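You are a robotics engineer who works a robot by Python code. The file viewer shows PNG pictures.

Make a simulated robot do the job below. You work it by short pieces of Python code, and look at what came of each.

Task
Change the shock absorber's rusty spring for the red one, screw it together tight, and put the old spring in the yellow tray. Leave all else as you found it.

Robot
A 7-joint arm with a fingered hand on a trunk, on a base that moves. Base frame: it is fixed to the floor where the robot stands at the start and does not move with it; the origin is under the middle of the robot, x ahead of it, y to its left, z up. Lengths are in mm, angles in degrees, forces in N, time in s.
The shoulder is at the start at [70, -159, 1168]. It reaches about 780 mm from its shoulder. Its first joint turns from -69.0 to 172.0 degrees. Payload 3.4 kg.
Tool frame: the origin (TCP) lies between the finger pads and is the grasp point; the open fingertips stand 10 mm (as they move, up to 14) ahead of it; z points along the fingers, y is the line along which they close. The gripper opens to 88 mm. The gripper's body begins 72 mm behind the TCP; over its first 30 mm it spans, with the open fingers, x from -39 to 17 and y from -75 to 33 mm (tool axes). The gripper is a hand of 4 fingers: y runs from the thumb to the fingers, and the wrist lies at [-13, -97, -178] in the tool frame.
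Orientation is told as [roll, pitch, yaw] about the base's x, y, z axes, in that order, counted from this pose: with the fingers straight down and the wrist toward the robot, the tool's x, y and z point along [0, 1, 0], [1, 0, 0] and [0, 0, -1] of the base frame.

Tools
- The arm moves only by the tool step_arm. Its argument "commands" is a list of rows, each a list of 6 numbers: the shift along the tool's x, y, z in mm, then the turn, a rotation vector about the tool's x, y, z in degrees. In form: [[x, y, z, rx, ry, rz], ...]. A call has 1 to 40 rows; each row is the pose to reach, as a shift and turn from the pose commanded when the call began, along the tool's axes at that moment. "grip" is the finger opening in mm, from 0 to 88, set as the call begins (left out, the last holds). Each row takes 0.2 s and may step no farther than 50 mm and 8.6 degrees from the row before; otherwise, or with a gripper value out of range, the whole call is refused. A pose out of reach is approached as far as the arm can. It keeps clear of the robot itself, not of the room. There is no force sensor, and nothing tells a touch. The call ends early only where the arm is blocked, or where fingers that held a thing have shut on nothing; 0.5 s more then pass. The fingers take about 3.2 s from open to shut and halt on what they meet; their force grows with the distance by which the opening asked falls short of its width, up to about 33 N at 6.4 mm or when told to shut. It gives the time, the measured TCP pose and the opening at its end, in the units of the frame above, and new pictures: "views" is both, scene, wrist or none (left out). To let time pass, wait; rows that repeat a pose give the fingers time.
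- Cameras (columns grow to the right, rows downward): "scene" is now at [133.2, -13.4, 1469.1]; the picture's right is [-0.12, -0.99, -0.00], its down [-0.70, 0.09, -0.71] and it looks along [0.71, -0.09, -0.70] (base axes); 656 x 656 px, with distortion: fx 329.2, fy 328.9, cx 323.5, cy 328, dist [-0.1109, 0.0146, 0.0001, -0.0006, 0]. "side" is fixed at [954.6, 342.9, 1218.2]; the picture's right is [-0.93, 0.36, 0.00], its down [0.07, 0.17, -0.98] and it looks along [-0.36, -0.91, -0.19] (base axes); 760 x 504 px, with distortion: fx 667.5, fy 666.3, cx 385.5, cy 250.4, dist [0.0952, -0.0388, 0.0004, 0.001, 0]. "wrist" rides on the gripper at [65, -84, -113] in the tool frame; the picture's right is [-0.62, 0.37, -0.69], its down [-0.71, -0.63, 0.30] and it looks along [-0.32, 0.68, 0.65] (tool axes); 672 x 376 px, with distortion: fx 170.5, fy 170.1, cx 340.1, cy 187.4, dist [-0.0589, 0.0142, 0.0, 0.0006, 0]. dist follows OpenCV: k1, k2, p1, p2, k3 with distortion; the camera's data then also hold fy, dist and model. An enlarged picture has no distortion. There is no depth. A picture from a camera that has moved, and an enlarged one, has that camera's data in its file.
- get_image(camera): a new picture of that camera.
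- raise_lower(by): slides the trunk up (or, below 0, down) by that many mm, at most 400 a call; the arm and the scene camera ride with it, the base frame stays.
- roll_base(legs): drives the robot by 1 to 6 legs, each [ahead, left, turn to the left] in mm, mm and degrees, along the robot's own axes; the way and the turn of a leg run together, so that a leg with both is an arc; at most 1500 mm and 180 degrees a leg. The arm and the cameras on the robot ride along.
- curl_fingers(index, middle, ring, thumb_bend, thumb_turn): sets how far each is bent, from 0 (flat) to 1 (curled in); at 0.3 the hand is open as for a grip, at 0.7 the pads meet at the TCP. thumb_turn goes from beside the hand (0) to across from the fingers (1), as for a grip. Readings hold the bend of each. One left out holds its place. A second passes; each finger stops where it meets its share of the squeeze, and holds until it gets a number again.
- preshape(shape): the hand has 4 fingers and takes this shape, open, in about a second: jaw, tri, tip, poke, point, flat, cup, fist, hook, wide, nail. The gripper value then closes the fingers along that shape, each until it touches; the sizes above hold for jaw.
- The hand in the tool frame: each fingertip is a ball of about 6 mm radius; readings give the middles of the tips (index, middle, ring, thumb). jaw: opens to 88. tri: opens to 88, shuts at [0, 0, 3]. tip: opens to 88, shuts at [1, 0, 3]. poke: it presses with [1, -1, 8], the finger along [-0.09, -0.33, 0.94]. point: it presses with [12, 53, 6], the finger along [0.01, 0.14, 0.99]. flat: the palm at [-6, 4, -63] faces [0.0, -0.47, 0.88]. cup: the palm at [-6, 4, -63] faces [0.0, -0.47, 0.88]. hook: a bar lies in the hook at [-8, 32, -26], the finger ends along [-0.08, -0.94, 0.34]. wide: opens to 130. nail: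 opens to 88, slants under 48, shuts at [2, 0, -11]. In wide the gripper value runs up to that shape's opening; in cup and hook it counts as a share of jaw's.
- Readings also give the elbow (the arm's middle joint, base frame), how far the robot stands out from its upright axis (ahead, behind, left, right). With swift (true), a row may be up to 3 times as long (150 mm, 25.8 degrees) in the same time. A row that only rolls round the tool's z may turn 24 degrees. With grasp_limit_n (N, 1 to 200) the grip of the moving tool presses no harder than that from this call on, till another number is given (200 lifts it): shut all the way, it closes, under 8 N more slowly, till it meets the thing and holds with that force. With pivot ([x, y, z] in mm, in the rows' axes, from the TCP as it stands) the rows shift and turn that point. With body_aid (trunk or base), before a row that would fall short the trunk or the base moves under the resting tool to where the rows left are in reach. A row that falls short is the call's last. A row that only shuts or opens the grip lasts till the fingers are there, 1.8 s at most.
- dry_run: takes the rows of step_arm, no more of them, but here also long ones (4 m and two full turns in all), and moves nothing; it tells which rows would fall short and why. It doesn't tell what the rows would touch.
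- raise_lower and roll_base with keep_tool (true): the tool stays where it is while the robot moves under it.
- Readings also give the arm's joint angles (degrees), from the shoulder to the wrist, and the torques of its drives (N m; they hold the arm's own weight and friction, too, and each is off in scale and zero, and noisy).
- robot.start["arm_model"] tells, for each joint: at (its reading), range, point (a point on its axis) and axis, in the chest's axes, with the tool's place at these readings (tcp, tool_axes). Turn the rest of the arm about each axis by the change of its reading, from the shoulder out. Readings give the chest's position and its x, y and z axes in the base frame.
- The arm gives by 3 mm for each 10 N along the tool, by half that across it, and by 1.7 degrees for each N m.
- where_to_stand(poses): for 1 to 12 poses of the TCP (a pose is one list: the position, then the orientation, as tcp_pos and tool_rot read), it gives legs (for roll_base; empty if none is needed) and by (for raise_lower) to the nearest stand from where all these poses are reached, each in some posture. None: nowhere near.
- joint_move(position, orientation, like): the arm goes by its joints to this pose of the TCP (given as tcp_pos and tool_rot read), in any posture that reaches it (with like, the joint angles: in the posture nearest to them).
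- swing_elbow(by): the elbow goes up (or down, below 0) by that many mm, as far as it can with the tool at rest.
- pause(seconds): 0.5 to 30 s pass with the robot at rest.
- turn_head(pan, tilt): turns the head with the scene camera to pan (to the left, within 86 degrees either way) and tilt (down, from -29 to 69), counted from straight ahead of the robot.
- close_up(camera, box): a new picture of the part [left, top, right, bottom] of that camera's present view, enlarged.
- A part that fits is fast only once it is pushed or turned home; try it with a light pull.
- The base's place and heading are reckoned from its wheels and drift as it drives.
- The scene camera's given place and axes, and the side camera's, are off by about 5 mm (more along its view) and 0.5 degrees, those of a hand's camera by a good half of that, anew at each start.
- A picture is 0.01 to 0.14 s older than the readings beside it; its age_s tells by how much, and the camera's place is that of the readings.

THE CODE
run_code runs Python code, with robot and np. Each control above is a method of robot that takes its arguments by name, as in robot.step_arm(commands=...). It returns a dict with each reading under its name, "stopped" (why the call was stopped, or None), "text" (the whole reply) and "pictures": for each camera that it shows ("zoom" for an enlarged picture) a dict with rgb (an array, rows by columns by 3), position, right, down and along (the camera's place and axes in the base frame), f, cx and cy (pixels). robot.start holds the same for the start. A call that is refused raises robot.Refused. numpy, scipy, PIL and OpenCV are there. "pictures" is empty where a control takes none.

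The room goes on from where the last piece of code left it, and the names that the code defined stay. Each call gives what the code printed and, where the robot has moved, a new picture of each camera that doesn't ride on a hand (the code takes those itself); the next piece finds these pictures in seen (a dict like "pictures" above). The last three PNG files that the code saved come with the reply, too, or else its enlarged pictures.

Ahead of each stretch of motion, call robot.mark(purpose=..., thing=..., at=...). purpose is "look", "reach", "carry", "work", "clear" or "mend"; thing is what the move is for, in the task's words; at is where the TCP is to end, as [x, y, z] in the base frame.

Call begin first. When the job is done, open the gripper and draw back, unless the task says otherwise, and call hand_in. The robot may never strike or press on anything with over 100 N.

Request:
begin()

```text
The code runs in /workdir/runs/start0.
time: 0.0
tcp_pos: [326.3, -520.3, 1108.1]
tool_rot: [0.1, -0.1, -0.1]
width: 87.6
shape: jaw
bend: [0.3, 0.3, 0.3, 0.3, 0.97]
fingertips: [[5.4, 49.1, 1.7], [-9.2, 49.9, 3.0], [-23.4, 50.2, -0.5], [-0.2, -49.4, 0.7]]
joint angles: [138.9, 112.0, 82.4, 97.3, -94.1, -93.9, -14.5]
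joint torques: [1.39, -7.74, 4.8, 0.98, 0.0, 0.4, -0.12]
elbow: [20.7, -431.1, 1107.0]
trunk travel left (down, up): [-790.0, 50.0]
robot x, y, heading: [2.8, 0.8, 0.0]
stands out: [390.0, 225.0, 222.0, 575.0]
chest position: [-0.0, -3.0, 1167.9]
chest axes: [[1.0, 0.0, 0.0003], [0.0, 1.0, 0.002], [-0.0003, -0.002, 1.0]]
head pan, tilt: [-7.1, 44.5]
at 0 s; pictures: scene, side
```

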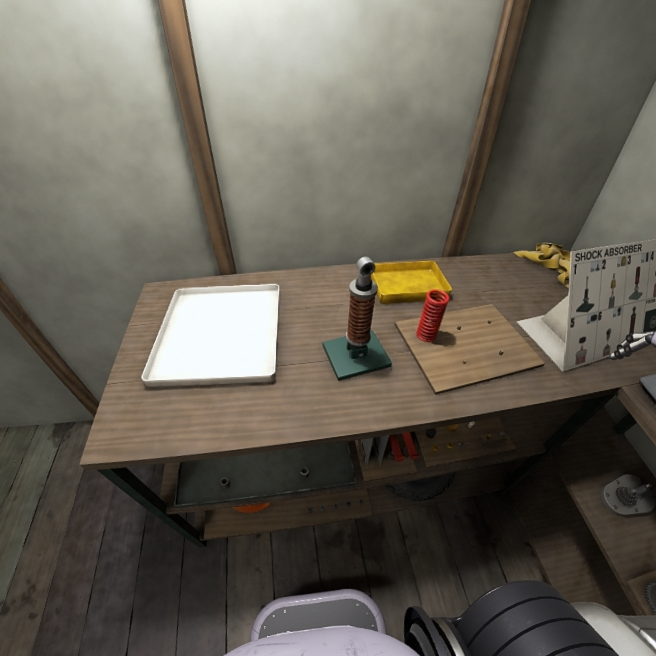

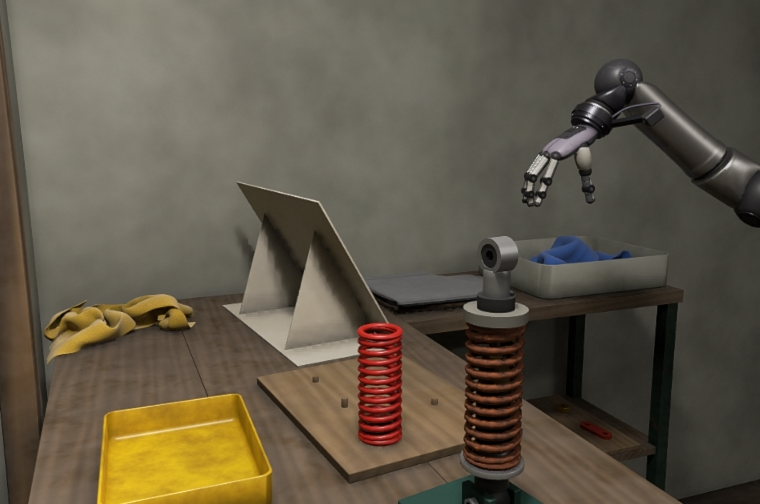

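```python
from PIL import Image
def save(p,name):
    Image.fromarray(np.asarray(p['rgb']).astype(np.uint8)).save(name)
print(robot.start.keys())
print(robot.start['arm_model'])
z1=robot.close_up(camera='scene',box=[546,230,656,380]); save(z1['pictures']['zoom'],'a.png')
z2=robot.close_up(camera='scene',box=[300,245,440,385]); save(z2['pictures']['zoom'],'b.png')
z3=robot.close_up(camera='side',box=[400,220,600,504]); save(z3['pictures']['zoom'],'c.png')
print(z3['text'])
for k,v in z3['pictures']['zoom'].items():
    if k!='rgb':print(k,v)
```

```text
dict_keys(['stopped', 'text', 'time', 'tcp_pos', 'tool_rot', 'width', 'shape', 'bend', 'fingertips', 'joint angles', 'joint torques', 'elbow', 'trunk travel left (down, up)', 'robot x, y, heading', 'stands out', 'chest position', 'chest axes', 'head pan, tilt', 'pictures', 'arm_model'])
{'at': [138.9, 112.01, 82.45, 97.33, -94.08, -93.94, -14.49], 'range': [[-66.0, 170.0], [-23.0, 147.0], [-147.0, 147.0], [2.0, 144.0], [-164.0, 164.0], [-115.0, 115.0], [-172.0, 172.0]], 'point': [[70.3, -89.7, 0.4], [70.3, -156.4, 0.6], [49.7, -234.2, -23.0], [21.5, -426.5, -60.5], [85.3, -477.4, -6.6], [230.2, -526.9, 120.1], [263.3, -527.1, 76.2]], 'axis': [[0.0, -1.0, 0.002], [0.7534, -0.0013, -0.6576], [-0.2465, -0.9277, -0.2805], [-0.6667, -0.0477, 0.7438], [0.7291, -0.249, 0.6376], [-0.2019, -0.9683, -0.1473], [0.6024, -0.0041, -0.7982]], 'slides': [False, False, False, False, False, False, False], 'tcp': [327.2, -515.1, -57.7], 'tool_axes': [[0.0022, 1.0, -0.0035], [1.0, -0.0022, 0.0007], [0.0007, -0.0035, -1.0]]}
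1.79 times; it has an f, cx and cy of its own
position [ 954.6  342.9 1218.2]
right [-0.931  0.365  0.   ]
down [ 0.0676  0.1725 -0.9827]
along [-0.3586 -0.9149 -0.1853]
f 1197.6
cx 176.7
cy 54.6
age_s 0.101
at 0 s; pictures: a.png, b.png, c.png
```

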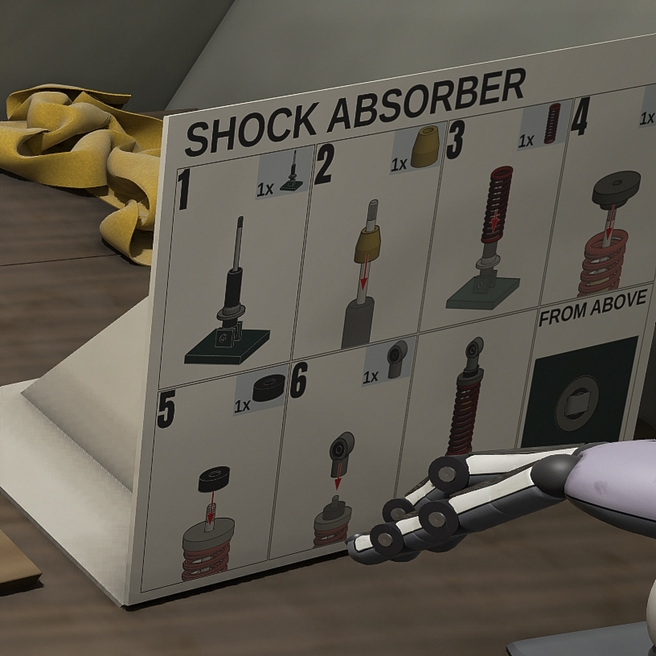

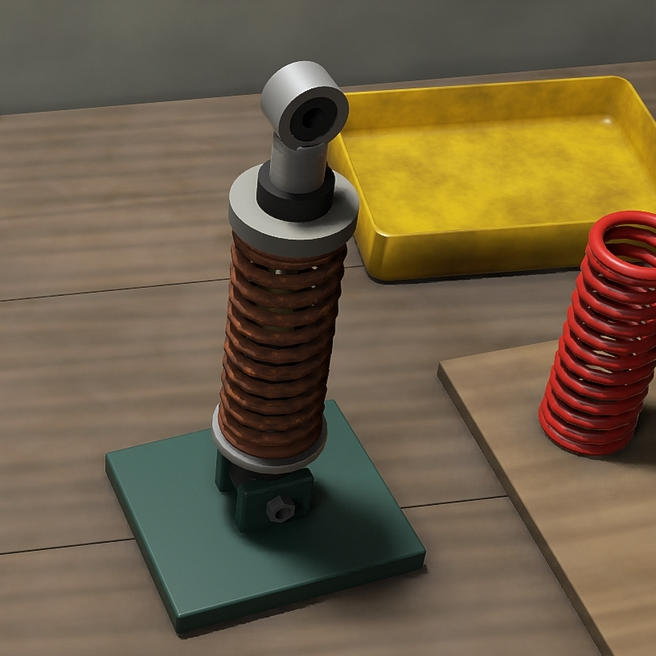

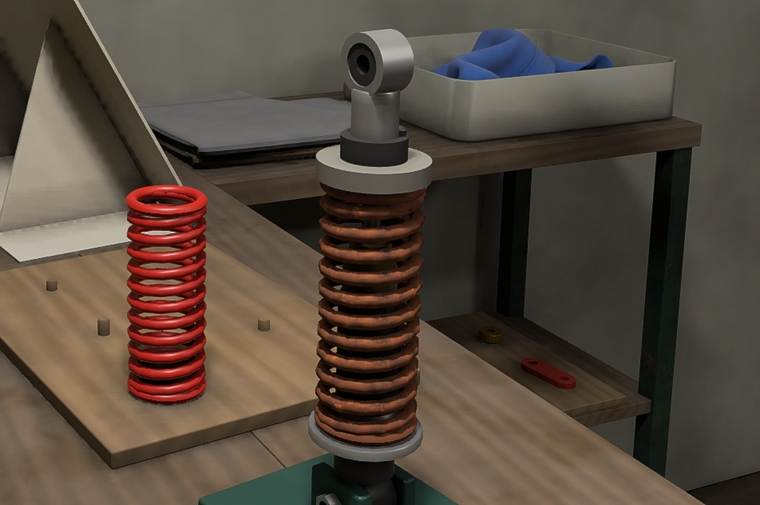

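```python
z1=robot.close_up(camera='scene',box=[600,245,656,301]); save(z1['pictures']['zoom'],'a.png')
z2=robot.close_up(camera='scene',box=[560,305,630,375]); save(z2['pictures']['zoom'],'b.png')
z3=robot.close_up(camera='scene',box=[390,280,550,400]); save(z3['pictures']['zoom'],'c.png')
```

```text
at 0 s; pictures: a.png, b.png, c.png
```

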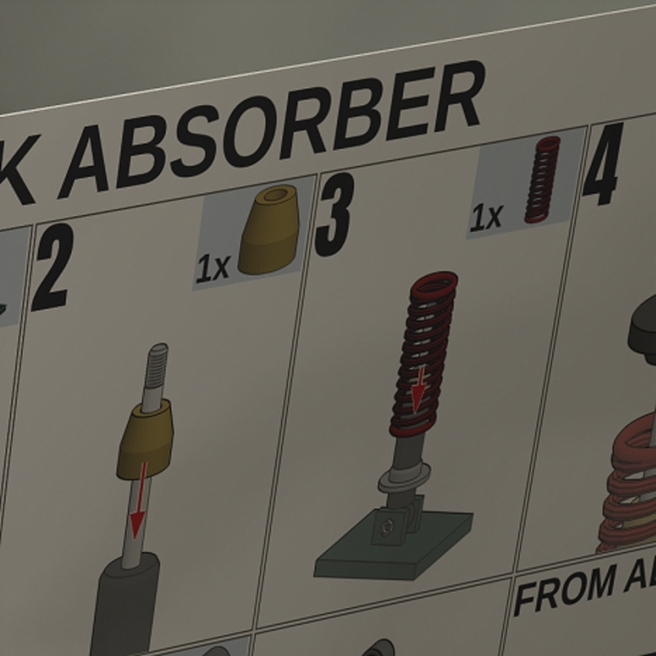

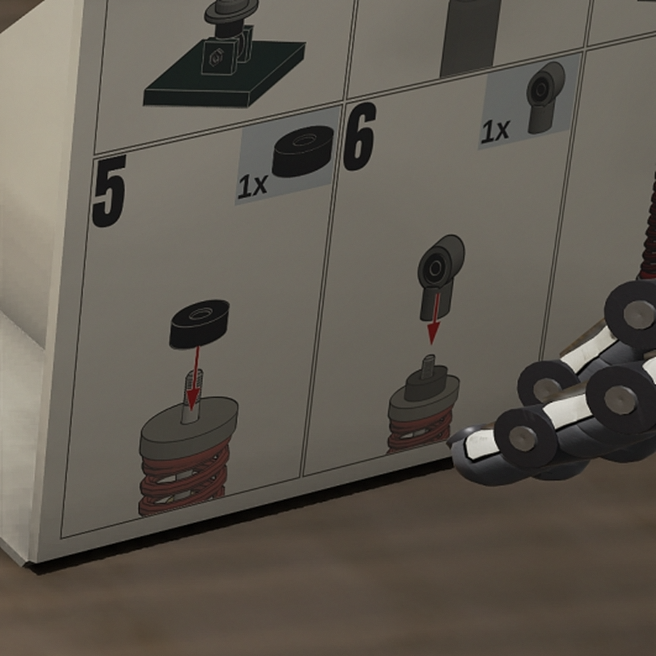

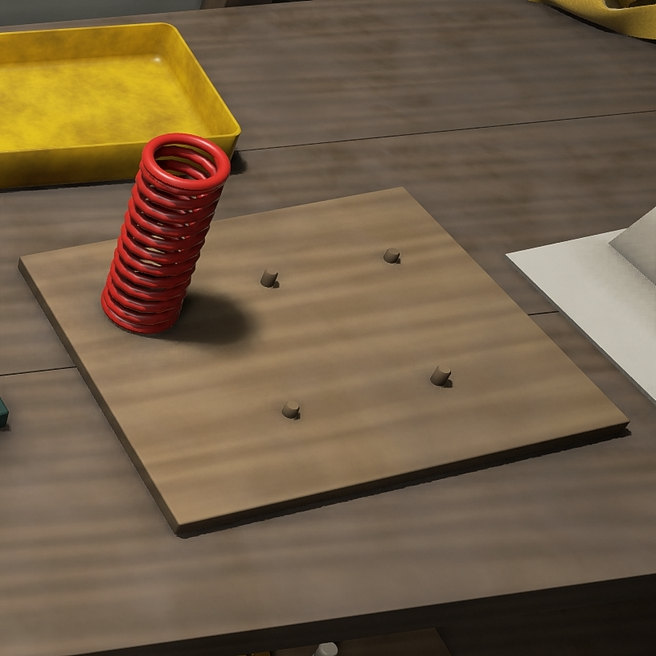

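```python
zs=robot.close_up(camera='scene',box=[335,250,395,310])['pictures']['zoom']; save(zs,'a.png')
zd=robot.close_up(camera='side',box=[420,230,580,340])['pictures']['zoom']; save(zd,'b.png')
w=robot.get_image(camera='wrist'); save(w['pictures']['wrist'],'c.png')
for z in (zs,zd,w['pictures']['wrist']):
    print({k:v for k,v in z.items() if k!='rgb'})
```

```text
{'position': array([ 133.2,  -13.4, 1469.1]), 'right': array([-0.1235, -0.9923, -0.0021]), 'down': array([-0.6957,  0.0881, -0.713 ]), 'along': array([ 0.7077, -0.0866, -0.7012]), 'f': 3544.5, 'cx': -123.5, 'cy': 850.5, 'age_s': 0.112}
{'position': array([ 954.6,  342.9, 1218.2]), 'right': array([-0.931,  0.365,  0.   ]), 'down': array([ 0.0676,  0.1725, -0.9827]), 'along': array([-0.3586, -0.9149, -0.1853]), 'f': 3063.2, 'cx': -141.5, 'cy': 93.5, 'age_s': 0.101}
{'position': array([ 242.8, -454.5, 1221.5]), 'right': array([ 0.3658, -0.6203,  0.6938]), 'down': array([-0.6309, -0.7134, -0.3051]), 'along': array([ 0.6842, -0.3261, -0.6523]), 'f': 170.5, 'cx': 340.1, 'cy': 187.4, 'fy': 170.1, 'dist': array([-0.0589,  0.0142,  0.    ,  0.0006,  0.    ]), 'model': 'radial', 'age_s': 0.114}
at 0 s; pictures: a.png, b.png, c.png
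```

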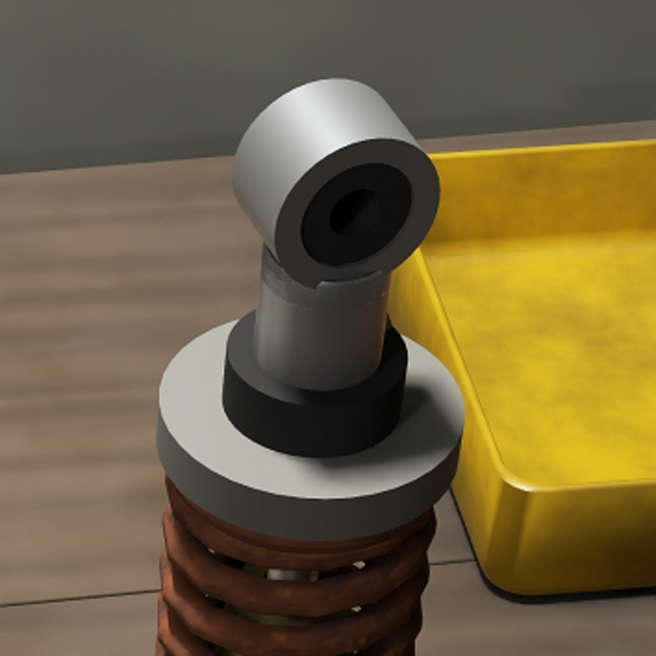

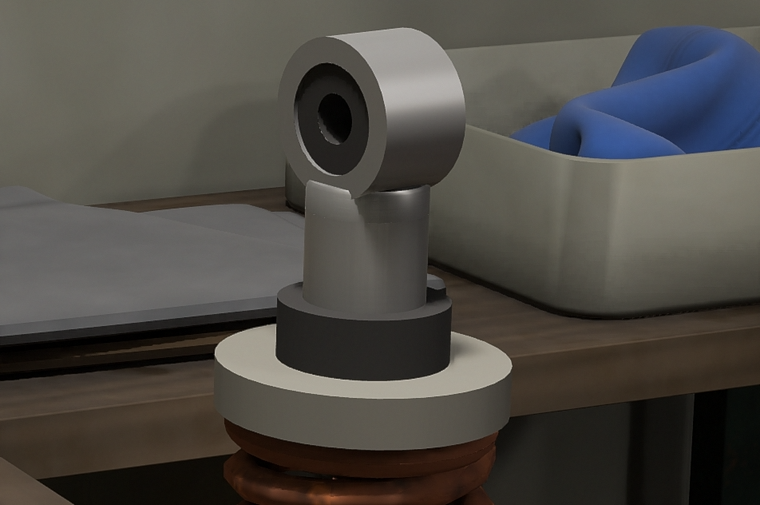

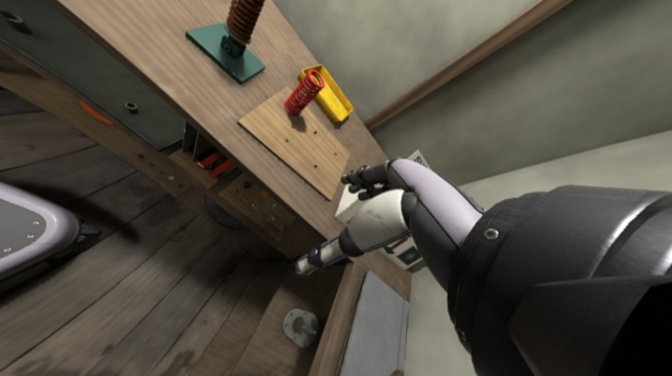

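```python
import cv2
from scipy.spatial.transform import Rotation as Rot
from PIL import ImageDraw
np.set_printoptions(precision=2,suppress=True)
def camR(c):
    R=np.array([c['right'],c['down'],c['along']],float)
    u,s,vt=np.linalg.svd(R); return u@vt
def Kd(c):
    K=np.array([[c['f'],0,c['cx']],[0,c.get('fy',c['f']),c['cy']],[0,0,1.]])
    d=np.array(c.get('dist',np.zeros(5)),float)
    return K,d
def ray(c,uv):
    K,d=Kd(c)
    n=cv2.undistortPointsIter(np.array([[uv]],float),K,d,None,None,(3,100,1e-10))[0,0] if hasattr(cv2,'undistortPointsIter') else cv2.undistortPoints(np.array([[uv]],float),K,d)[0,0]
    v=camR(c).T@np.array([n[0],n[1],1.]); return np.array(c['position'],float),v/np.linalg.norm(v)
def proj(c,P):
    P=np.atleast_2d(np.array(P,float)); K,d=Kd(c)
    q=(P-np.array(c['position']))@camR(c).T
    return cv2.projectPoints(q,np.zeros(3),np.zeros(3),K,d)[0][:,0]
def tri(*obs):
    A=np.zeros((3,3));b=np.zeros(3);rs=[ray(c,uv) for c,uv in obs]
    for o,v in rs:
        M=np.eye(3)-np.outer(v,v);A+=M;b+=M@o
    P=np.linalg.solve(A,b)
    return P,[round(float(np.linalg.norm(np.cross(P-o,v))),2) for o,v in rs]
def onz(c,uv,z):
    o,v=ray(c,uv); return o+v*(z-o[2])/v[2]
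def zoom(cam,box,name=None):
    p=robot.close_up(camera=cam,box=[int(round(b)) for b in box])['pictures']['zoom']
    if name: save(p,name)
    return p
S0=robot.start['pictures']['scene'];D0=robot.start['pictures']['side']
print({k:v for k,v in S0.items() if k!='rgb'})
print('eye centre',tri((zs,(336,184)),(zd,(372,113))))
print('seat top',tri((zs,(311,405)),(zd,(363,359))))
print('ring top',tri((zs,(316,350)),(zd,(364,300))))
zb=z3['pictures']['zoom']
zb2=zoom('side',[250,310,480,490],'a.png')
zt=zoom('scene',[355,245,465,325],'b.png')
zt2=zoom('side',[380,400,560,504],'c.png')
```

```text
{'position': array([ 133.2,  -13.4, 1469.1]), 'right': array([-0.12, -0.99, -0.  ]), 'down': array([-0.7 ,  0.09, -0.71]), 'along': array([ 0.71, -0.09, -0.7 ]), 'f': 329.2, 'cx': 323.5, 'cy': 328.0, 'fy': 328.9, 'dist': array([-0.11,  0.01,  0.  , -0.  ,  0.  ]), 'model': 'radial', 'age_s': 0.112}
eye centre (array([ 653.4 , -159.24, 1107.57]), [2.44, 2.44])
seat top (array([ 653.73, -158.96, 1058.49]), [2.1, 2.1])
ring top (array([ 654.15, -158.86, 1070.64]), [2.38, 2.38])
at 0 s; pictures: a.png, b.png, c.png
```

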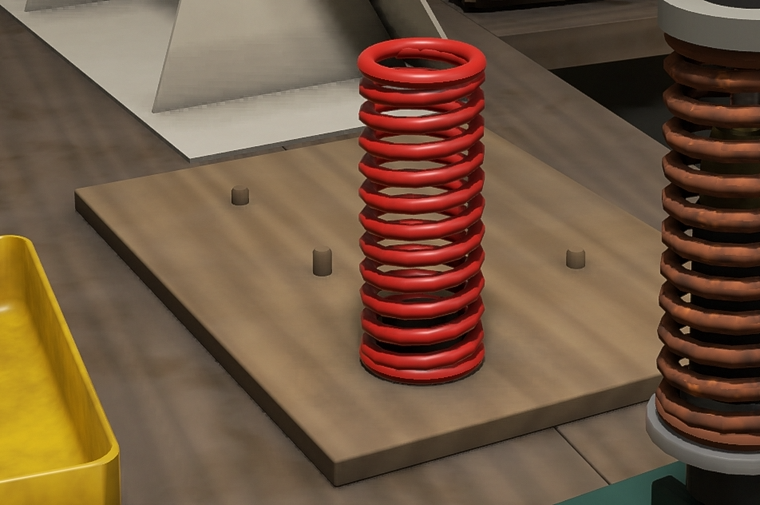

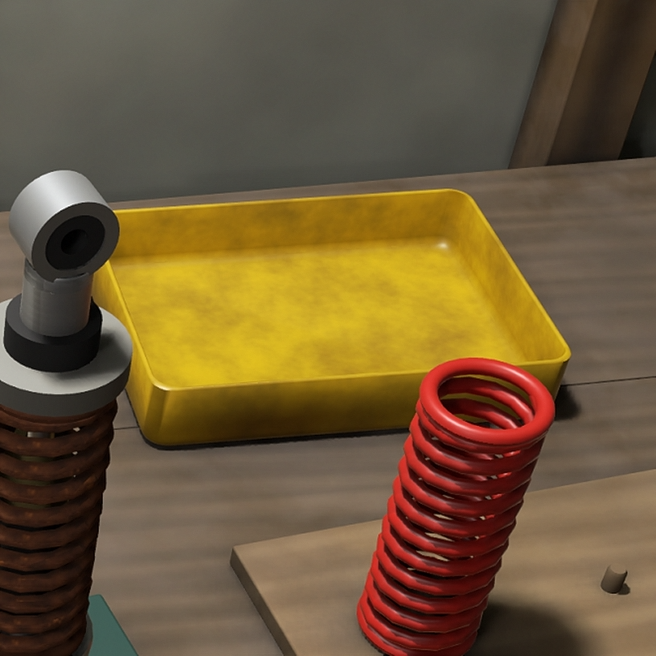

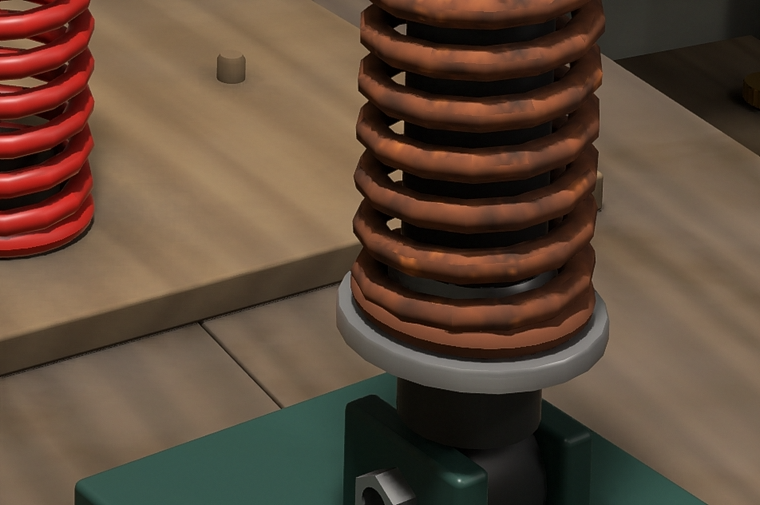

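```python
zsh=z2=None
pts={
'board c1':((zb,(20,257)),(zb2,(336,464))),
'board c2':((zb,(402,187)),(zb2,(76,190))),
'board c1 bottom':((zt,(231,566)),(zb2,(336,487))),
'pegA top':((zb,(270,272)),(zb2,(322,249))),
'pegA bot':((zb,(268,283)),(zb2,(322,273))),
'pegB top':((zb,(392.5,252)),(zb2,(240,188))),
'pegB bot':((zb,(390.5,259)),(zb2,(240,203))),
'pegC top':((zb,(291,406)),(zb2,(576,251))),
'pegC bot':((zb,(290,413)),(zb2,(575.5,266))),
'red top':((zt,(487,398)),(zb2,(423,57))),
'red bot':((zb,(142,305)),(zb2,(422,358))),
'tray c near right top':((zt,(568,357)),(zb2,(22,238))),
}
for k,o in pts.items(): print(k,*tri(*o))
def wid(c,P,px):
    q=camR(c)@(np.array(P)-c['position']); 
    return px*q[2]/c['f']/np.sqrt(1+(q[0]/q[2])**2)
print('seat dia',wid(zd,[654,-159,1058],512-215),wid(zs,[654,-159,1058],464-159))
print('ring dia',wid(zd,[654,-159,1070],452-277),wid(zs,[654,-159,1070],408-225))
print('neck dia',wid(zd,[654,-159,1080],428-304))
print('eye dia',wid(zd,[654,-159,1107],162))
print('red dia',wid(zb2,[690,-335,990],487-359))
print('rusty dia',wid(zt2,[654,-159,950],597-354))
```

```text
board c1 [ 751.18 -285.11  852.73] [2.25, 2.25]
board c2 [ 789.69 -596.78  853.46] [1.88, 1.88]
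board c1 bottom [ 750.55 -285.81  842.04] [1.44, 1.44]
pegA top [ 702.71 -449.26  865.37] [1.32, 1.32]
pegA bot [ 702.72 -451.06  853.41] [2.06, 2.06]
pegB top [ 714.87 -547.39  861.43] [1.43, 1.43]
pegB bot [ 715.03 -548.68  853.45] [2.06, 2.06]
pegC top [ 589.02 -414.31  860.65] [1.49, 1.49]
pegC bot [ 588.86 -415.72  852.99] [2.01, 2.01]
red top [ 689.77 -352.12  985.77] [1.89, 1.89]
red bot [ 690.85 -353.69  854.34] [3.28, 3.28]
tray c near right top [ 836.09 -477.72  881.2 ] [2.48, 2.48]
seat dia 57.107627229985255 57.18669568611978
ring dia 33.52067187527054 33.87462655309339
neck dia 23.675847059652252
eye dia 30.663428408605657
red dia 51.188514730479966
rusty dia 51.94277344551843
at 0 s; pictures: none, as the robot has not moved
```

```python
for n,uv in {'tableFL':(82,463),'tableF mid':(400,424),'tableFR':(620,386),'tableBL':(145,283),'white1':(143,381),'white2':(274,376)}.items(): print(n,onz(S0,uv,841))
for n,uv in {'tray FL':(152,391),'tray FR':(574,360),'tray BR':(464,187)}.items(): print(n,onz(zt,uv,881))
for n,uv in {'tray BR':(101,413),'tray FR':(240,393),'tray FL':(274,476)}.items(): print(n,onz(D0,uv,881))
print('pegD',onz(zb,(440,382),853),onz(zb,(442.5,370),865))
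print('leg FL floor',onz(S0,(205,545),0),'base front',onz(S0,(318,590),250),onz(S0,(318,590),150))
print('peg dia',wid(zb2,[702,-450,860],19.5),wid(zt2,[589,-415,860],28.5))
zp=zoom('scene',[315,310,400,385],'a.png')
zc=zoom('scene',[620,295,656,345],'b.png')
zq=zoom('scene',[200,420,560,656],'c.png')
print(robot.where_to_stand(poses=[[654,-159,1107,0,0,0],[654,-159,1107,0,0,90],[654,-159,1107,0,0,-60],[654,-159,1230,0,0,0],[703,-450,865,0,0,0],[690,-353,980,0,0,0]])['text'])
print(robot.where_to_stand(poses=[[654,-159,1107,0,0,0],[654,-159,1230,0,0,0],[703,-450,865,0,0,0],[880,-360,980,0,0,0]])['text'])
```

```text
tableFL [438.87 446.11 841.  ]
tableF mid [ 458.   -216.23  841.  ]
tableFR [ 466.58 -806.23  841.  ]
tableBL [1051.57  467.17  841.  ]
white1 [640.47 364.29 841.  ]
white2 [620.09  46.03 841.  ]
tray FL [ 839.62 -265.87  881.  ]
tray FR [ 837.06 -482.47  881.  ]
tray BR [ 995.59 -485.08  881.  ]
tray BR [ 992.31 -480.19  881.  ]
tray FR [ 832.25 -476.62  881.  ]
tray FL [ 834.98 -259.15  881.  ]
pegD [ 603.37 -526.28  853.  ] [ 603.65 -523.19  865.  ]
leg FL floor [455.98 422.6    0.  ] base front [236.67  -7.28 250.  ] [245.16  -6.78 150.  ]
peg dia 9.068161054319916 8.885569181599303
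legs: [[150.0, -75.0, 0.0]]
by: 0.0
legs: [[150.0, -150.0, 0.0], [0.0, 0.0, 15.0]]
by: 0.0
at 0 s; pictures: scene, side, a.png, b.png, c.png
```

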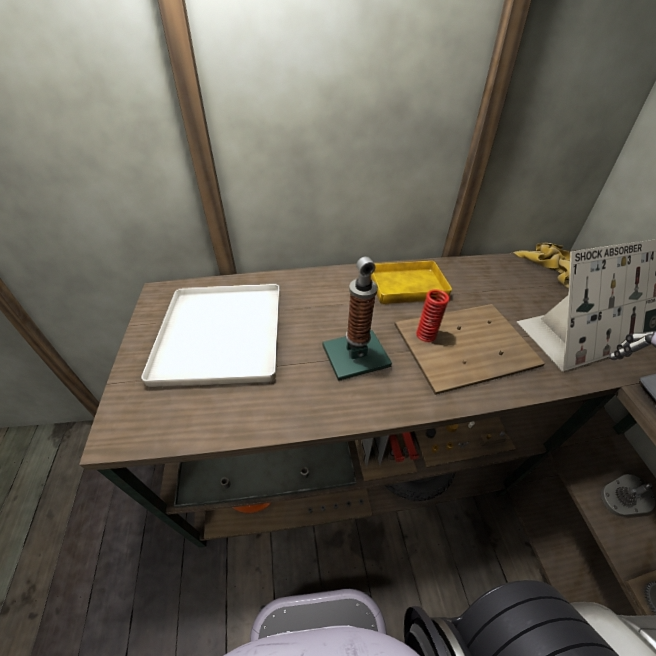

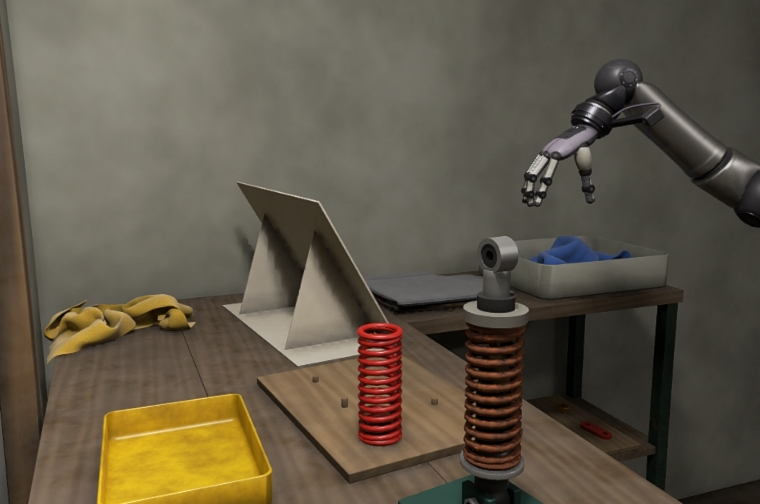

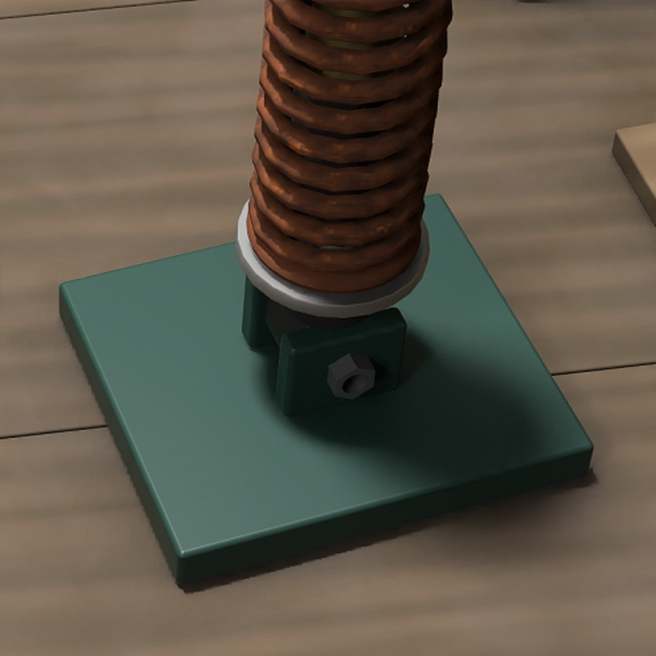

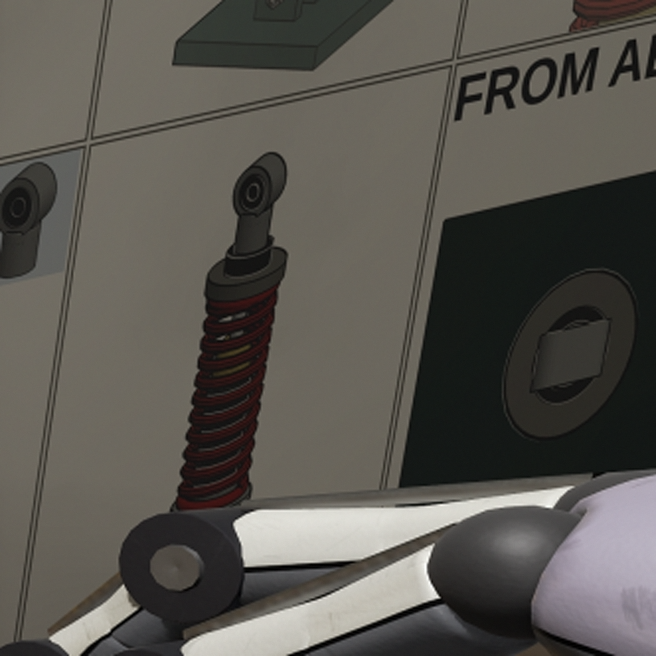

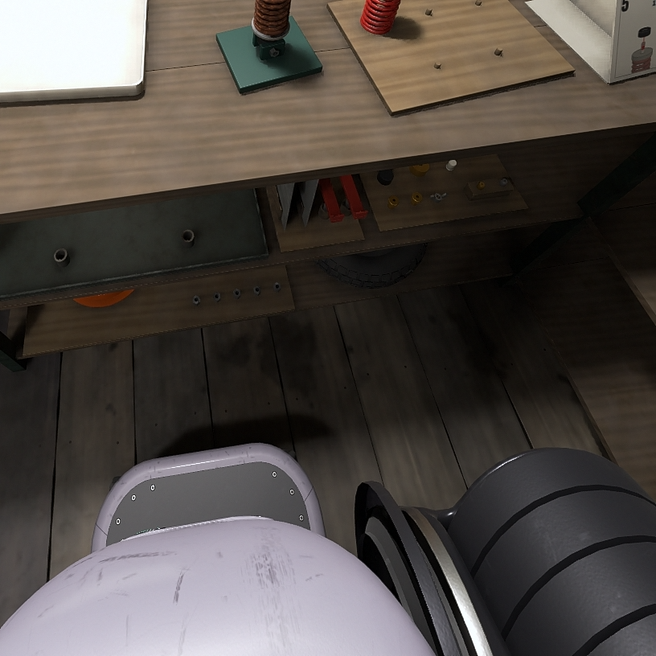

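```python
from scipy.optimize import least_squares
AM=robot.start['arm_model']
q0=np.array(AM['at']);rng=np.array(AM['range']);PP=np.array(AM['point']);AX=np.array(AM['axis']);AX/=np.linalg.norm(AX,axis=1)[:,None]
T0=np.array(AM['tcp']);R0m=np.array(AM['tool_axes']).T
Rdown=np.array([[0,1,0],[1,0,0],[0,0,-1.]]).T
def Rrpy(r,p,y): return Rot.from_euler('xyz',[r,p,y],degrees=True).as_matrix()@Rdown
def rod(a,t):
    K=np.array([[0,-a[2],a[1]],[a[2],0,-a[0]],[-a[1],a[0],0]]);return np.eye(3)+np.sin(t)*K+(1-np.cos(t))*K@K
def fk(q,full=False):
    R=np.eye(3);t=np.zeros(3);js=[]
    for i in range(7):
        js.append(R@PP[i]+t)
        Ri=rod(AX[i],np.radians(q[i]-q0[i]));ti=PP[i]-Ri@PP[i]
        t=R@ti+t;R=R@Ri
    if full: return R@T0+t,R@R0m,js
    return R@T0+t,R@R0m
def ik(P,R,chest,qi,w=0.02):
    def f(q):
        p,r=fk(q)
        return np.r_[p+chest-P,200*Rot.from_matrix(r@R.T).as_rotvec(),w*(q-qi)]
    s=least_squares(f,np.clip(qi,rng[:,0]+.1,rng[:,1]-.1),bounds=(rng[:,0],rng[:,1]),max_nfev=60)
    return s.x,np.linalg.norm(s.fun[:6])
for n,uv in {'p1':(60,285),'p2':(440,194),'p3':(594,447),'p4':(180,556)}.items(): print(n,onz(zp,uv,854))
for chest in ([0,0,1168],[150,-75,1168],[150,-75,1210],[150,-150,1210],[150,0,1210]):
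    chest=np.array(chest,float)
    qs,e=ik(np.array([654,-159,1107]),Rrpy(0,0,20),chest,q0)
    out=[]
    for sg in (1,-1):
        q=qs.copy();last=None
        for y in range(20,20+sg*260,sg*10):
            q,e=ik(np.array([654,-159,1107]),Rrpy(0,0,y),chest,q)
            if e>1: break
            last=(y,q.round(0))
        out.append(last)
    print(chest,qs.round(0),out)
```

```text
p1 [703.21 -81.23 854.  ]
p2 [ 729.43 -216.94  854.  ]
p3 [ 613.14 -239.16  854.  ]
p4 [ 587.56 -103.56  854.  ]
[   0.    0. 1168.] [106.  39.  85.  65. -85. -63.   8.] [(60, array([100.,  25.,  98.,  32., -66., -81., -53.])), (-80, array([ 105.,    0.,   70.,   19., -104., -101.,   91.]))]
[ 150.  -75. 1168.] [117.  53.  80. 112. -95. -66.  43.] [(170, array([ 122.,    7.,   35.,   47.,  -14., -115., -147.])), (-160, array([ 128.,  -12.,    4.,   49.,   -1., -115.,  170.]))]
[ 150.  -75. 1210.] [ 111.   54.   80.  115. -102.  -63.   46.] [(200, array([ 118.,    6.,   44.,   52.,  -35., -115., -170.])), (-170, array([ 124.,  -18.,  -12.,   51.,   16., -111.,  172.]))]
[ 150. -150. 1210.] [ 118.   39.   71.  112. -101.  -59.   58.] [(180, array([ 113.,   -4.,   42.,   38.,  -19., -115., -149.])), (-150, array([ 120.,  -19.,   12.,   41.,   -7., -115.,  172.]))]
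[ 150.    0. 1210.] [113.  66.  77. 114. -97. -61.  32.] [(190, array([ 118.,   17.,   43.,   56.,  -38., -115., -167.])), (-190, array([ 120.,  -16.,  -36.,   54.,   35., -114.,  172.]))]
at 0 s; pictures: none, as the robot has not moved
```

```python
def circ(C,r,n=(0,0,1),N=72):
    n=np.array(n,float);n/=np.linalg.norm(n)
    a=np.cross(n,[1,0,0] if abs(n[0])<.5 else [0,0,1]);a/=np.linalg.norm(a);b=np.cross(n,a)
    t=np.linspace(0,2*np.pi,N);return np.array(C,float)+r*(np.outer(np.cos(t),a)+np.outer(np.sin(t),b))
def overlay(c,curves,name,col=(0,255,0),gain=1.0):
    im=Image.fromarray(np.clip(np.asarray(c['rgb'])*gain,0,255).astype(np.uint8));d=ImageDraw.Draw(im)
    for cv in curves:
        for u,v in proj(c,cv): d.ellipse([u-.6,v-.6,u+.6,v+.6],fill=col)
    im.save(name)
a=onz(zs,(357,213),1107.5);b=onz(zs,(316,153),1107.5);print(a,b,np.linalg.norm(b-a),np.degrees(np.arctan2(*(b-a)[[1,0]])))
def shockmodel(C,h):
    C=np.array(C,float);n=np.array([np.cos(np.radians(h)),np.sin(np.radians(h)),0]);Z=np.array([0,0,1.])
    return [circ(C+10*n,15,n),circ(C-10*n,15,n),circ(C-37*Z,16.8),circ(C-37*Z,11.8),circ(C-49*Z,16.8),circ(C-49*Z,28.5),circ(C-59*Z,28.5)]
def closest(c,uv,P):
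    o,v=ray(c,uv);return o+v*np.dot(np.array(P)-o,v)
E=np.array([653.4,-159.24,1107.57])
Es=closest(zs,(336.5,183),E);Ed=closest(zd,(372,113),E);print(Es,Ed)
overlay(zs,shockmodel(Es,11),'a.png');overlay(zd,shockmodel(Ed,11),'b.png')
```

```text
[ 647.96 -162.87 1107.5 ] [ 667.56 -159.66 1107.5 ] 19.86344550575029 9.313285484541732
[ 654.52 -160.4  1109.66] [ 652.36 -158.18 1105.63]
at 0 s; pictures: a.png, b.png
```

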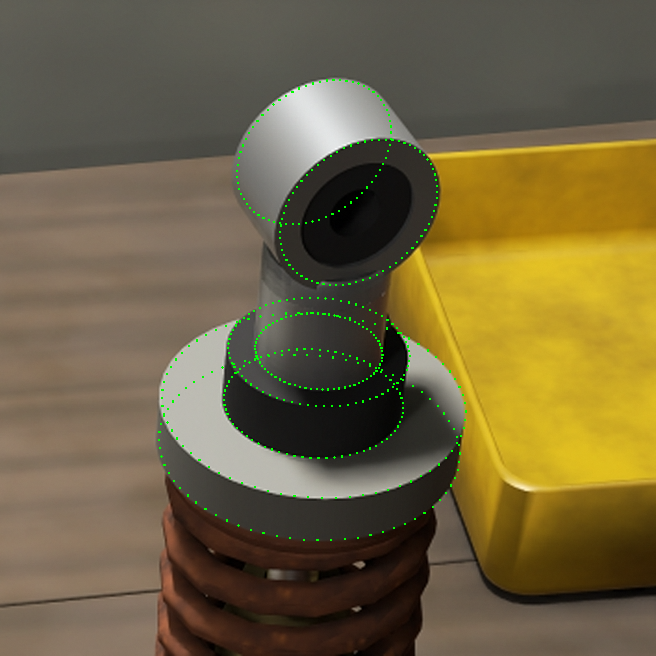

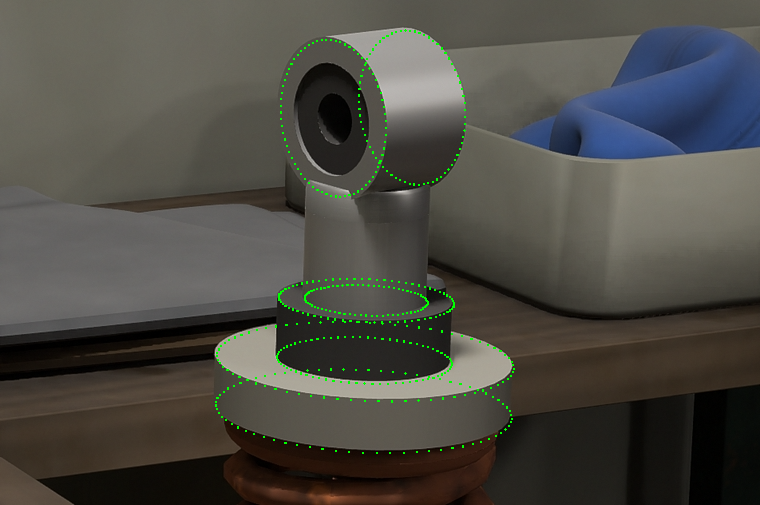

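```python
print('card top L',*tri((S0,(572,250)),(D0,(320,202))))
print('card top L alt',*tri((S0,(572,250)),(D0,(238,182))))
print('card bottom L',onz(S0,(562,372),841),'foot back',onz(S0,(517,322),841),onz(D0,(298,365),841),onz(D0,(223,306),841))
print('side table corner',onz(S0,(619,387),841),onz(D0,(684,289),841))
def pose(r): return np.array(r['tcp_pos'],float),Rrpy(*r['tool_rot'])
def tips(r):
    p,R=pose(r);return p+np.array(r['fingertips'])@R.T
def balls(c,r,off=0,rad=6):
    return [circ(t+off,rad,t-np.array(c['position']),24) for t in tips(r)]
zh=zoom('side',[500,120,640,215]);overlay(zh,balls(zh,robot.start),'a.png',gain=1.5)
zh2=zoom('scene',[596,320,656,380]);overlay(zh2,balls(zh2,robot.start),'b.png',gain=1.5)
zh3=zoom('wrist',[260,150,460,290]);overlay(zh3,balls(zh3,robot.start),'c.png',gain=1.2)
```

```text
card top L [ 675.87 -649.35 1104.73] [4.23, 4.23]
card top L alt [ 765.92 -740.62 1093.68] [37.23, 37.23]
card bottom L [ 533.34 -671.06  841.  ] foot back [ 721.5  -648.26  841.  ] [ 714.05 -652.45  841.  ] [  774.21 -1055.28   841.  ]
side table corner [ 464.35 -800.91  841.  ] [-239.87 -822.31  841.  ]
at 0 s; pictures: a.png, b.png, c.png
```

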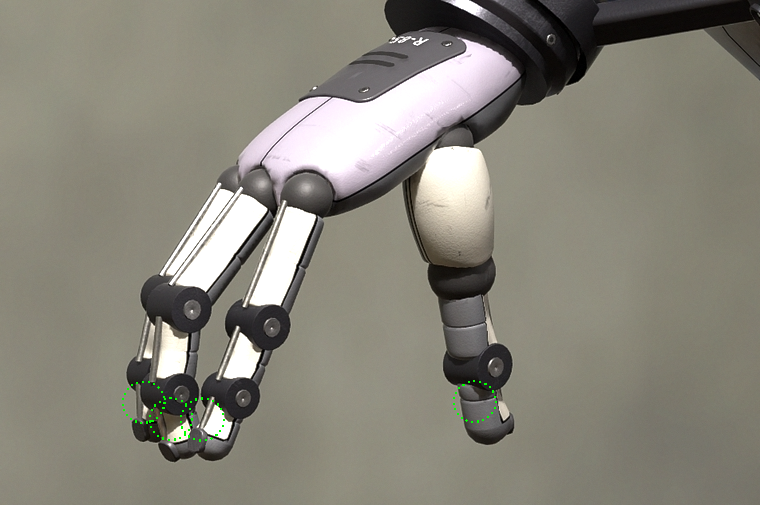

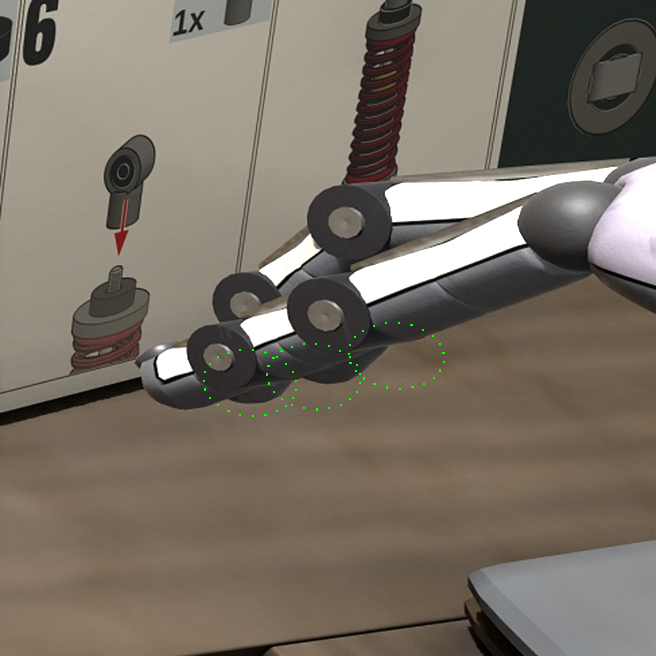

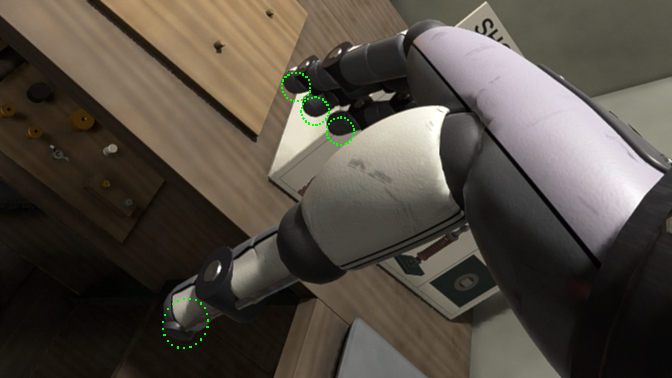

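```python
def Rside(h,tilt=0):
    z=np.array([np.cos(np.radians(h))*np.cos(np.radians(tilt)),np.sin(np.radians(h))*np.cos(np.radians(tilt)),-np.sin(np.radians(tilt))])
    y=np.array([np.sin(np.radians(h)),-np.cos(np.radians(h)),0]);x=np.cross(y,z)
    return np.array([x,y,z]).T
tests=[('eye11',[654,-159,1110],Rrpy(0,0,11)),('eye120',[654,-159,1120],Rrpy(0,0,120)),('eye30',[654,-159,1120],Rrpy(0,0,30)),('eye-70',[654,-159,1120],Rrpy(0,0,-70)),
('top hi',[654,-159,1235],Rrpy(0,0,11)),('board',[600,-400,865],Rrpy(0,0,11)),('pegA',[703,-450,890],Rrpy(0,0,0)),('red top',[690,-353,975],Rrpy(0,0,11)),
('side0',[654,-159,1000],Rside(0)),('side30',[654,-159,1000],Rside(30)),('side60',[654,-159,1000],Rside(60)),('side60hi',[654,-159,1190],Rside(60)),('side30hi',[654,-159,1190],Rside(30)),
('tray0',[900,-370,872],Rrpy(0,0,0)),('tray20',[900,-370,872],Rrpy(0,-20,0)),('tray35',[900,-370,872],Rrpy(0,-35,0))]
for chest in ([165,-90,1168],[165,-140,1168],[165,-140,1060]):
    chest=np.array(chest,float);q=q0.copy();print(chest)
    for n,P,R in tests:
        q,e=ik(np.array(P,float),R,chest,q)
        js=fk(q,True)[2]
        print('  ',n,round(e,1),q.round(0),'elbow',(js[3]+chest).round(0),'wrist',(js[5]+chest).round(0))
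```

```text
[ 165.  -90. 1168.]
   eye11 0.1 [118.  50.  81. 116. -99. -72.  58.] elbow [ 415. -443. 1259.] wrist [ 561. -190. 1288.]
   eye120 0.0 [  92.   34.  112.   72.  -58. -103.  -70.] elbow [ 482. -380. 1189.] wrist [ 713. -237. 1298.]
   eye30 0.0 [  87.   50.  118.  112. -101.  -83.   31.] elbow [ 435. -444. 1173.] wrist [ 576. -218. 1298.]
   eye-70 0.0 [ 119.   24.   78.   94.  -91. -115.  132.] elbow [ 473. -332. 1292.] wrist [ 609.  -72. 1298.]
   top hi 0.0 [121.  43.  97. 100. -89. -89.  48.] elbow [ 424. -417. 1288.] wrist [ 561. -190. 1413.]
   board 0.0 [  90.   91.   65.  116. -118.  -33.   27.] elbow [ 254. -527. 1157.] wrist [ 507. -431. 1043.]
   pegA 0.0 [  92.   75.   69.   91. -106.  -36.   26.] elbow [ 332. -510. 1162.] wrist [ 606. -463. 1068.]
   red top 0.0 [ 101.   75.   74.  107. -104.  -50.   26.] elbow [ 333. -510. 1181.] wrist [ 597. -384. 1153.]
   side0 0.0 [ 24.  21. 119. 116. -62. 105. -17.] elbow [ 358. -325.  928.] wrist [476. -62. 987.]
   side30 0.0 [ 22.  46. 119. 130. -47.  76.  -6.] elbow [ 328. -430.  977.] wrist [ 452. -164.  987.]
   side60 0.0 [ 24.  66. 123. 127. -50.  35.  16.] elbow [ 305. -491. 1049.] wrist [ 481. -265.  987.]
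   side60hi 0.0 [ 56.  74. 128. 141.   9.  41. -15.] elbow [ 326. -509. 1129.] wrist [ 481. -265. 1177.]
   side30hi 0.0 [ 62.  49. 120. 144.  -7.  96. -19.] elbow [ 420. -441. 1086.] wrist [ 452. -164. 1177.]
   tray0 23.0 [  79.   26.   82.   28.   89.   36. -172.] elbow [ 493. -346. 1116.] wrist [ 778. -366. 1047.]
   tray20 0.0 [  75.   35.   84.   42.   71.   15. -156.] elbow [ 470. -385. 1101.] wrist [ 748. -383. 1006.]
   tray35 0.1 [  49.   34.  134.   50.   25.   10. -149.] elbow [ 432. -387. 1024.] wrist [ 719. -383.  962.]
[ 165. -140. 1168.]
   eye11 0.1 [121.  40.  77. 113. -98. -71.  65.] elbow [ 436. -456. 1284.] wrist [ 561. -190. 1288.]
   eye120 0.0 [  93.   28.  111.   71.  -58. -100.  -67.] elbow [ 495. -402. 1192.] wrist [ 713. -237. 1298.]
   eye30 0.0 [  88.   41.  116.  111. -105.  -85.   37.] elbow [ 464. -460. 1175.] wrist [ 576. -218. 1298.]
   eye-70 0.0 [ 119.   14.   78.   87.  -88. -115.  134.] elbow [ 482. -337. 1297.] wrist [ 609.  -72. 1298.]
   top hi 0.0 [122.  35.  97.  97. -90. -88.  53.] elbow [ 443. -434. 1300.] wrist [ 561. -190. 1413.]
   board 0.0 [  89.   87.   66.  122. -130.  -38.   43.] elbow [ 278. -574. 1156.] wrist [ 507. -431. 1043.]
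   pegA 0.0 [  92.   73.   70.   98. -116.  -40.   40.] elbow [ 344. -556. 1162.] wrist [ 606. -463. 1068.]
   red top 0.0 [ 101.   70.   75.  111. -110.  -52.   38.] elbow [ 357. -550. 1184.] wrist [ 597. -384. 1153.]
   side0 130.0 [  79.   30.   90.  121. -164. -115.  172.] elbow [ 488. -411. 1122.] wrist [ 511. -118. 1116.]
   side30 108.1 [  79.   44.   90.  134. -164.  -94.  172.] elbow [ 452. -471. 1128.] wrist [ 481. -179. 1123.]
   side60 51.2 [  14.   47.  147.  122. -164.  -20.  122.] elbow [ 306. -492.  979.] wrist [ 524. -298. 1014.]
   side60hi 5.7 [  40.   49.  147.  140. -164.  -56.  140.] elbow [ 378. -499. 1035.] wrist [ 483. -268. 1184.]
   side30hi 32.3 [  92.   42.  100.  139. -164. -104.  172.] elbow [ 461. -463. 1183.] wrist [ 451. -172. 1219.]
   tray0 9.1 [  76.   14.  103.   12. -100.  -41.   -4.] elbow [ 507. -338. 1110.] wrist [ 791. -380. 1049.]
   tray20 0.0 [  63.   32.  113.   49. -138.  -27.   31.] elbow [ 463. -424. 1064.] wrist [ 748. -383. 1006.]
   tray35 2.7 [  43.   27.  147.   55. -164.  -17.   26.] elbow [ 429. -408.  998.] wrist [ 720. -386.  963.]
[ 165. -140. 1060.]
   eye11 0.0 [128.  36.  86. 100. -86. -81.  55.] elbow [ 428. -439. 1208.] wrist [ 561. -190. 1288.]
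   eye120 0.0 [ 105.   18.  116.   53.  -56. -112.  -65.] elbow [ 497. -360. 1143.] wrist [ 713. -237. 1298.]
   eye30 0.0 [105.  35. 116.  97. -94. -92.  33.] elbow [ 467. -438. 1136.] wrist [ 576. -218. 1298.]
   eye-70 0.0 [ 136.    8.   69.   72.  -75. -115.  119.] elbow [ 437. -307. 1256.] wrist [ 609.  -72. 1298.]
   top hi 0.0 [137.  25.  90.  74. -77. -92.  41.] elbow [ 415. -390. 1256.] wrist [ 561. -190. 1413.]
   board 0.0 [ 112.   92.   65.  128. -110.  -55.   30.] elbow [ 253. -577. 1055.] wrist [ 507. -431. 1043.]
   pegA 0.0 [ 111.   75.   67.  101. -104.  -53.   32.] elbow [ 330. -560. 1085.] wrist [ 606. -463. 1068.]
   red top 0.0 [119.  68.  73. 108. -95. -63.  32.] elbow [ 354. -545. 1117.] wrist [ 597. -384. 1153.]
   side0 100.0 [  89.   34.   93.  128. -164. -115.  172.] elbow [ 483. -429. 1059.] wrist [ 492. -135. 1071.]
   side30 65.6 [  86.   44.   96.  139. -164. -101.  172.] elbow [ 457. -470. 1050.] wrist [ 459. -177. 1072.]
   side60 30.8 [  28.   52.  147.  136. -164.  -44.  136.] elbow [ 344. -509.  911.] wrist [ 497. -283. 1018.]
   side60hi 0.0 [  63.   45.  147.  135. -148.  -68.  137.] elbow [ 432. -483.  988.] wrist [ 481. -265. 1177.]
   side30hi 0.0 [  95.   37.  112.  133. -164. -106.  164.] elbow [ 473. -444. 1091.] wrist [ 452. -164. 1177.]
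   tray0 0.4 [  83.   16.  130.   18. -127.  -57.   -2.] elbow [ 511. -352. 1045.] wrist [ 803. -382. 1050.]
   tray20 0.0 [  62.   33.  135.   61. -141.  -46.   20.] elbow [ 462. -433.  965.] wrist [ 748. -383. 1006.]
   tray35 0.0 [  50.   35.  143.   70. -159.  -33.   30.] elbow [ 434. -443.  925.] wrist [ 719. -383.  962.]
at 0 s; pictures: none, as the robot has not moved
```

```python
robot.mark(purpose='reach',thing="shock absorber's top eye",at=[654,-159,1110])
r=robot.roll_base(legs=[[165,-120,0]])
print(r['text'])
S1=r['pictures']['scene']
print({k:v for k,v in S1.items() if k!='rgb'})
```

```text
time: 2.2
tcp_pos: [489.6, -640.0, 1107.6]
tool_rot: [0.2, -0.1, -0.1]
width: 87.9
shape: jaw
bend: [0.3, 0.3, 0.3, 0.3, 0.97]
fingertips: [[5.4, 49.1, 1.7], [-9.2, 49.9, 3.0], [-23.4, 50.2, -0.5], [-0.2, -49.4, 0.7]]
joint angles: [138.9, 112.0, 82.5, 97.3, -94.0, -94.0, -14.5]
joint torques: [1.23, -7.89, 4.76, 1.28, -0.09, 0.45, -0.11]
elbow: [185.2, -552.3, 1105.3]
trunk travel left (down, up): [-790.0, 50.0]
robot x, y, heading: [165.4, -122.3, 0.0]
stands out: [390.0, 237.0, 241.0, 575.0]
chest position: [161.9, -124.0, 1166.3]
chest axes: [[1.0, 0.001, 0.0005], [-0.001, 1.0, 0.0018], [-0.0005, -0.0018, 1.0]]
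head pan, tilt: [-7.1, 44.5]
{'position': array([ 295.3, -135.7, 1469.1]), 'right': array([-0.12, -0.99, -0.  ]), 'down': array([-0.7 ,  0.09, -0.71]), 'along': array([ 0.71, -0.09, -0.7 ]), 'f': 329.2, 'cx': 323.5, 'cy': 328.0, 'fy': 328.9, 'dist': array([-0.11,  0.01,  0.  , -0.  ,  0.  ]), 'model': 'radial', 'age_s': 0.088}
at 2 s; pictures: scene, side
```

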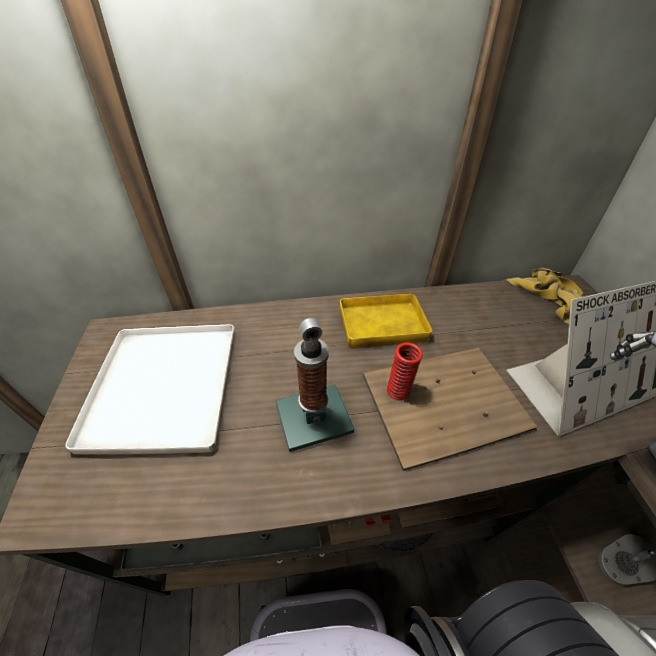

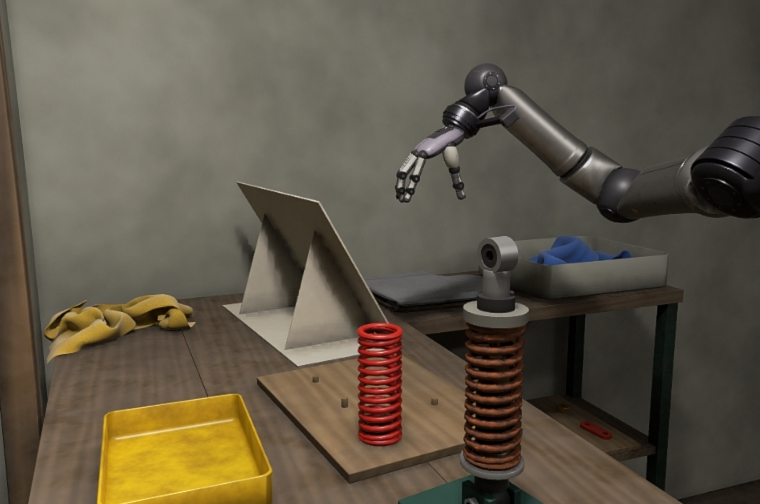

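```python
rroll=r
zs1=zoom('scene',[275,310,345,380]);overlay(zs1,shockmodel(Es,11),'a.png')
zb1=zoom('scene',[355,330,545,480],'b.png')
zh4=zoom('side',[370,120,500,210]);overlay(zh4,balls(zh4,r),'c.png',gain=1.5)
zt1=zoom('scene',[330,280,440,360]); zp1=zoom('scene',[265,350,365,455])
```

```text
at 2 s; pictures: a.png, b.png, c.png
```

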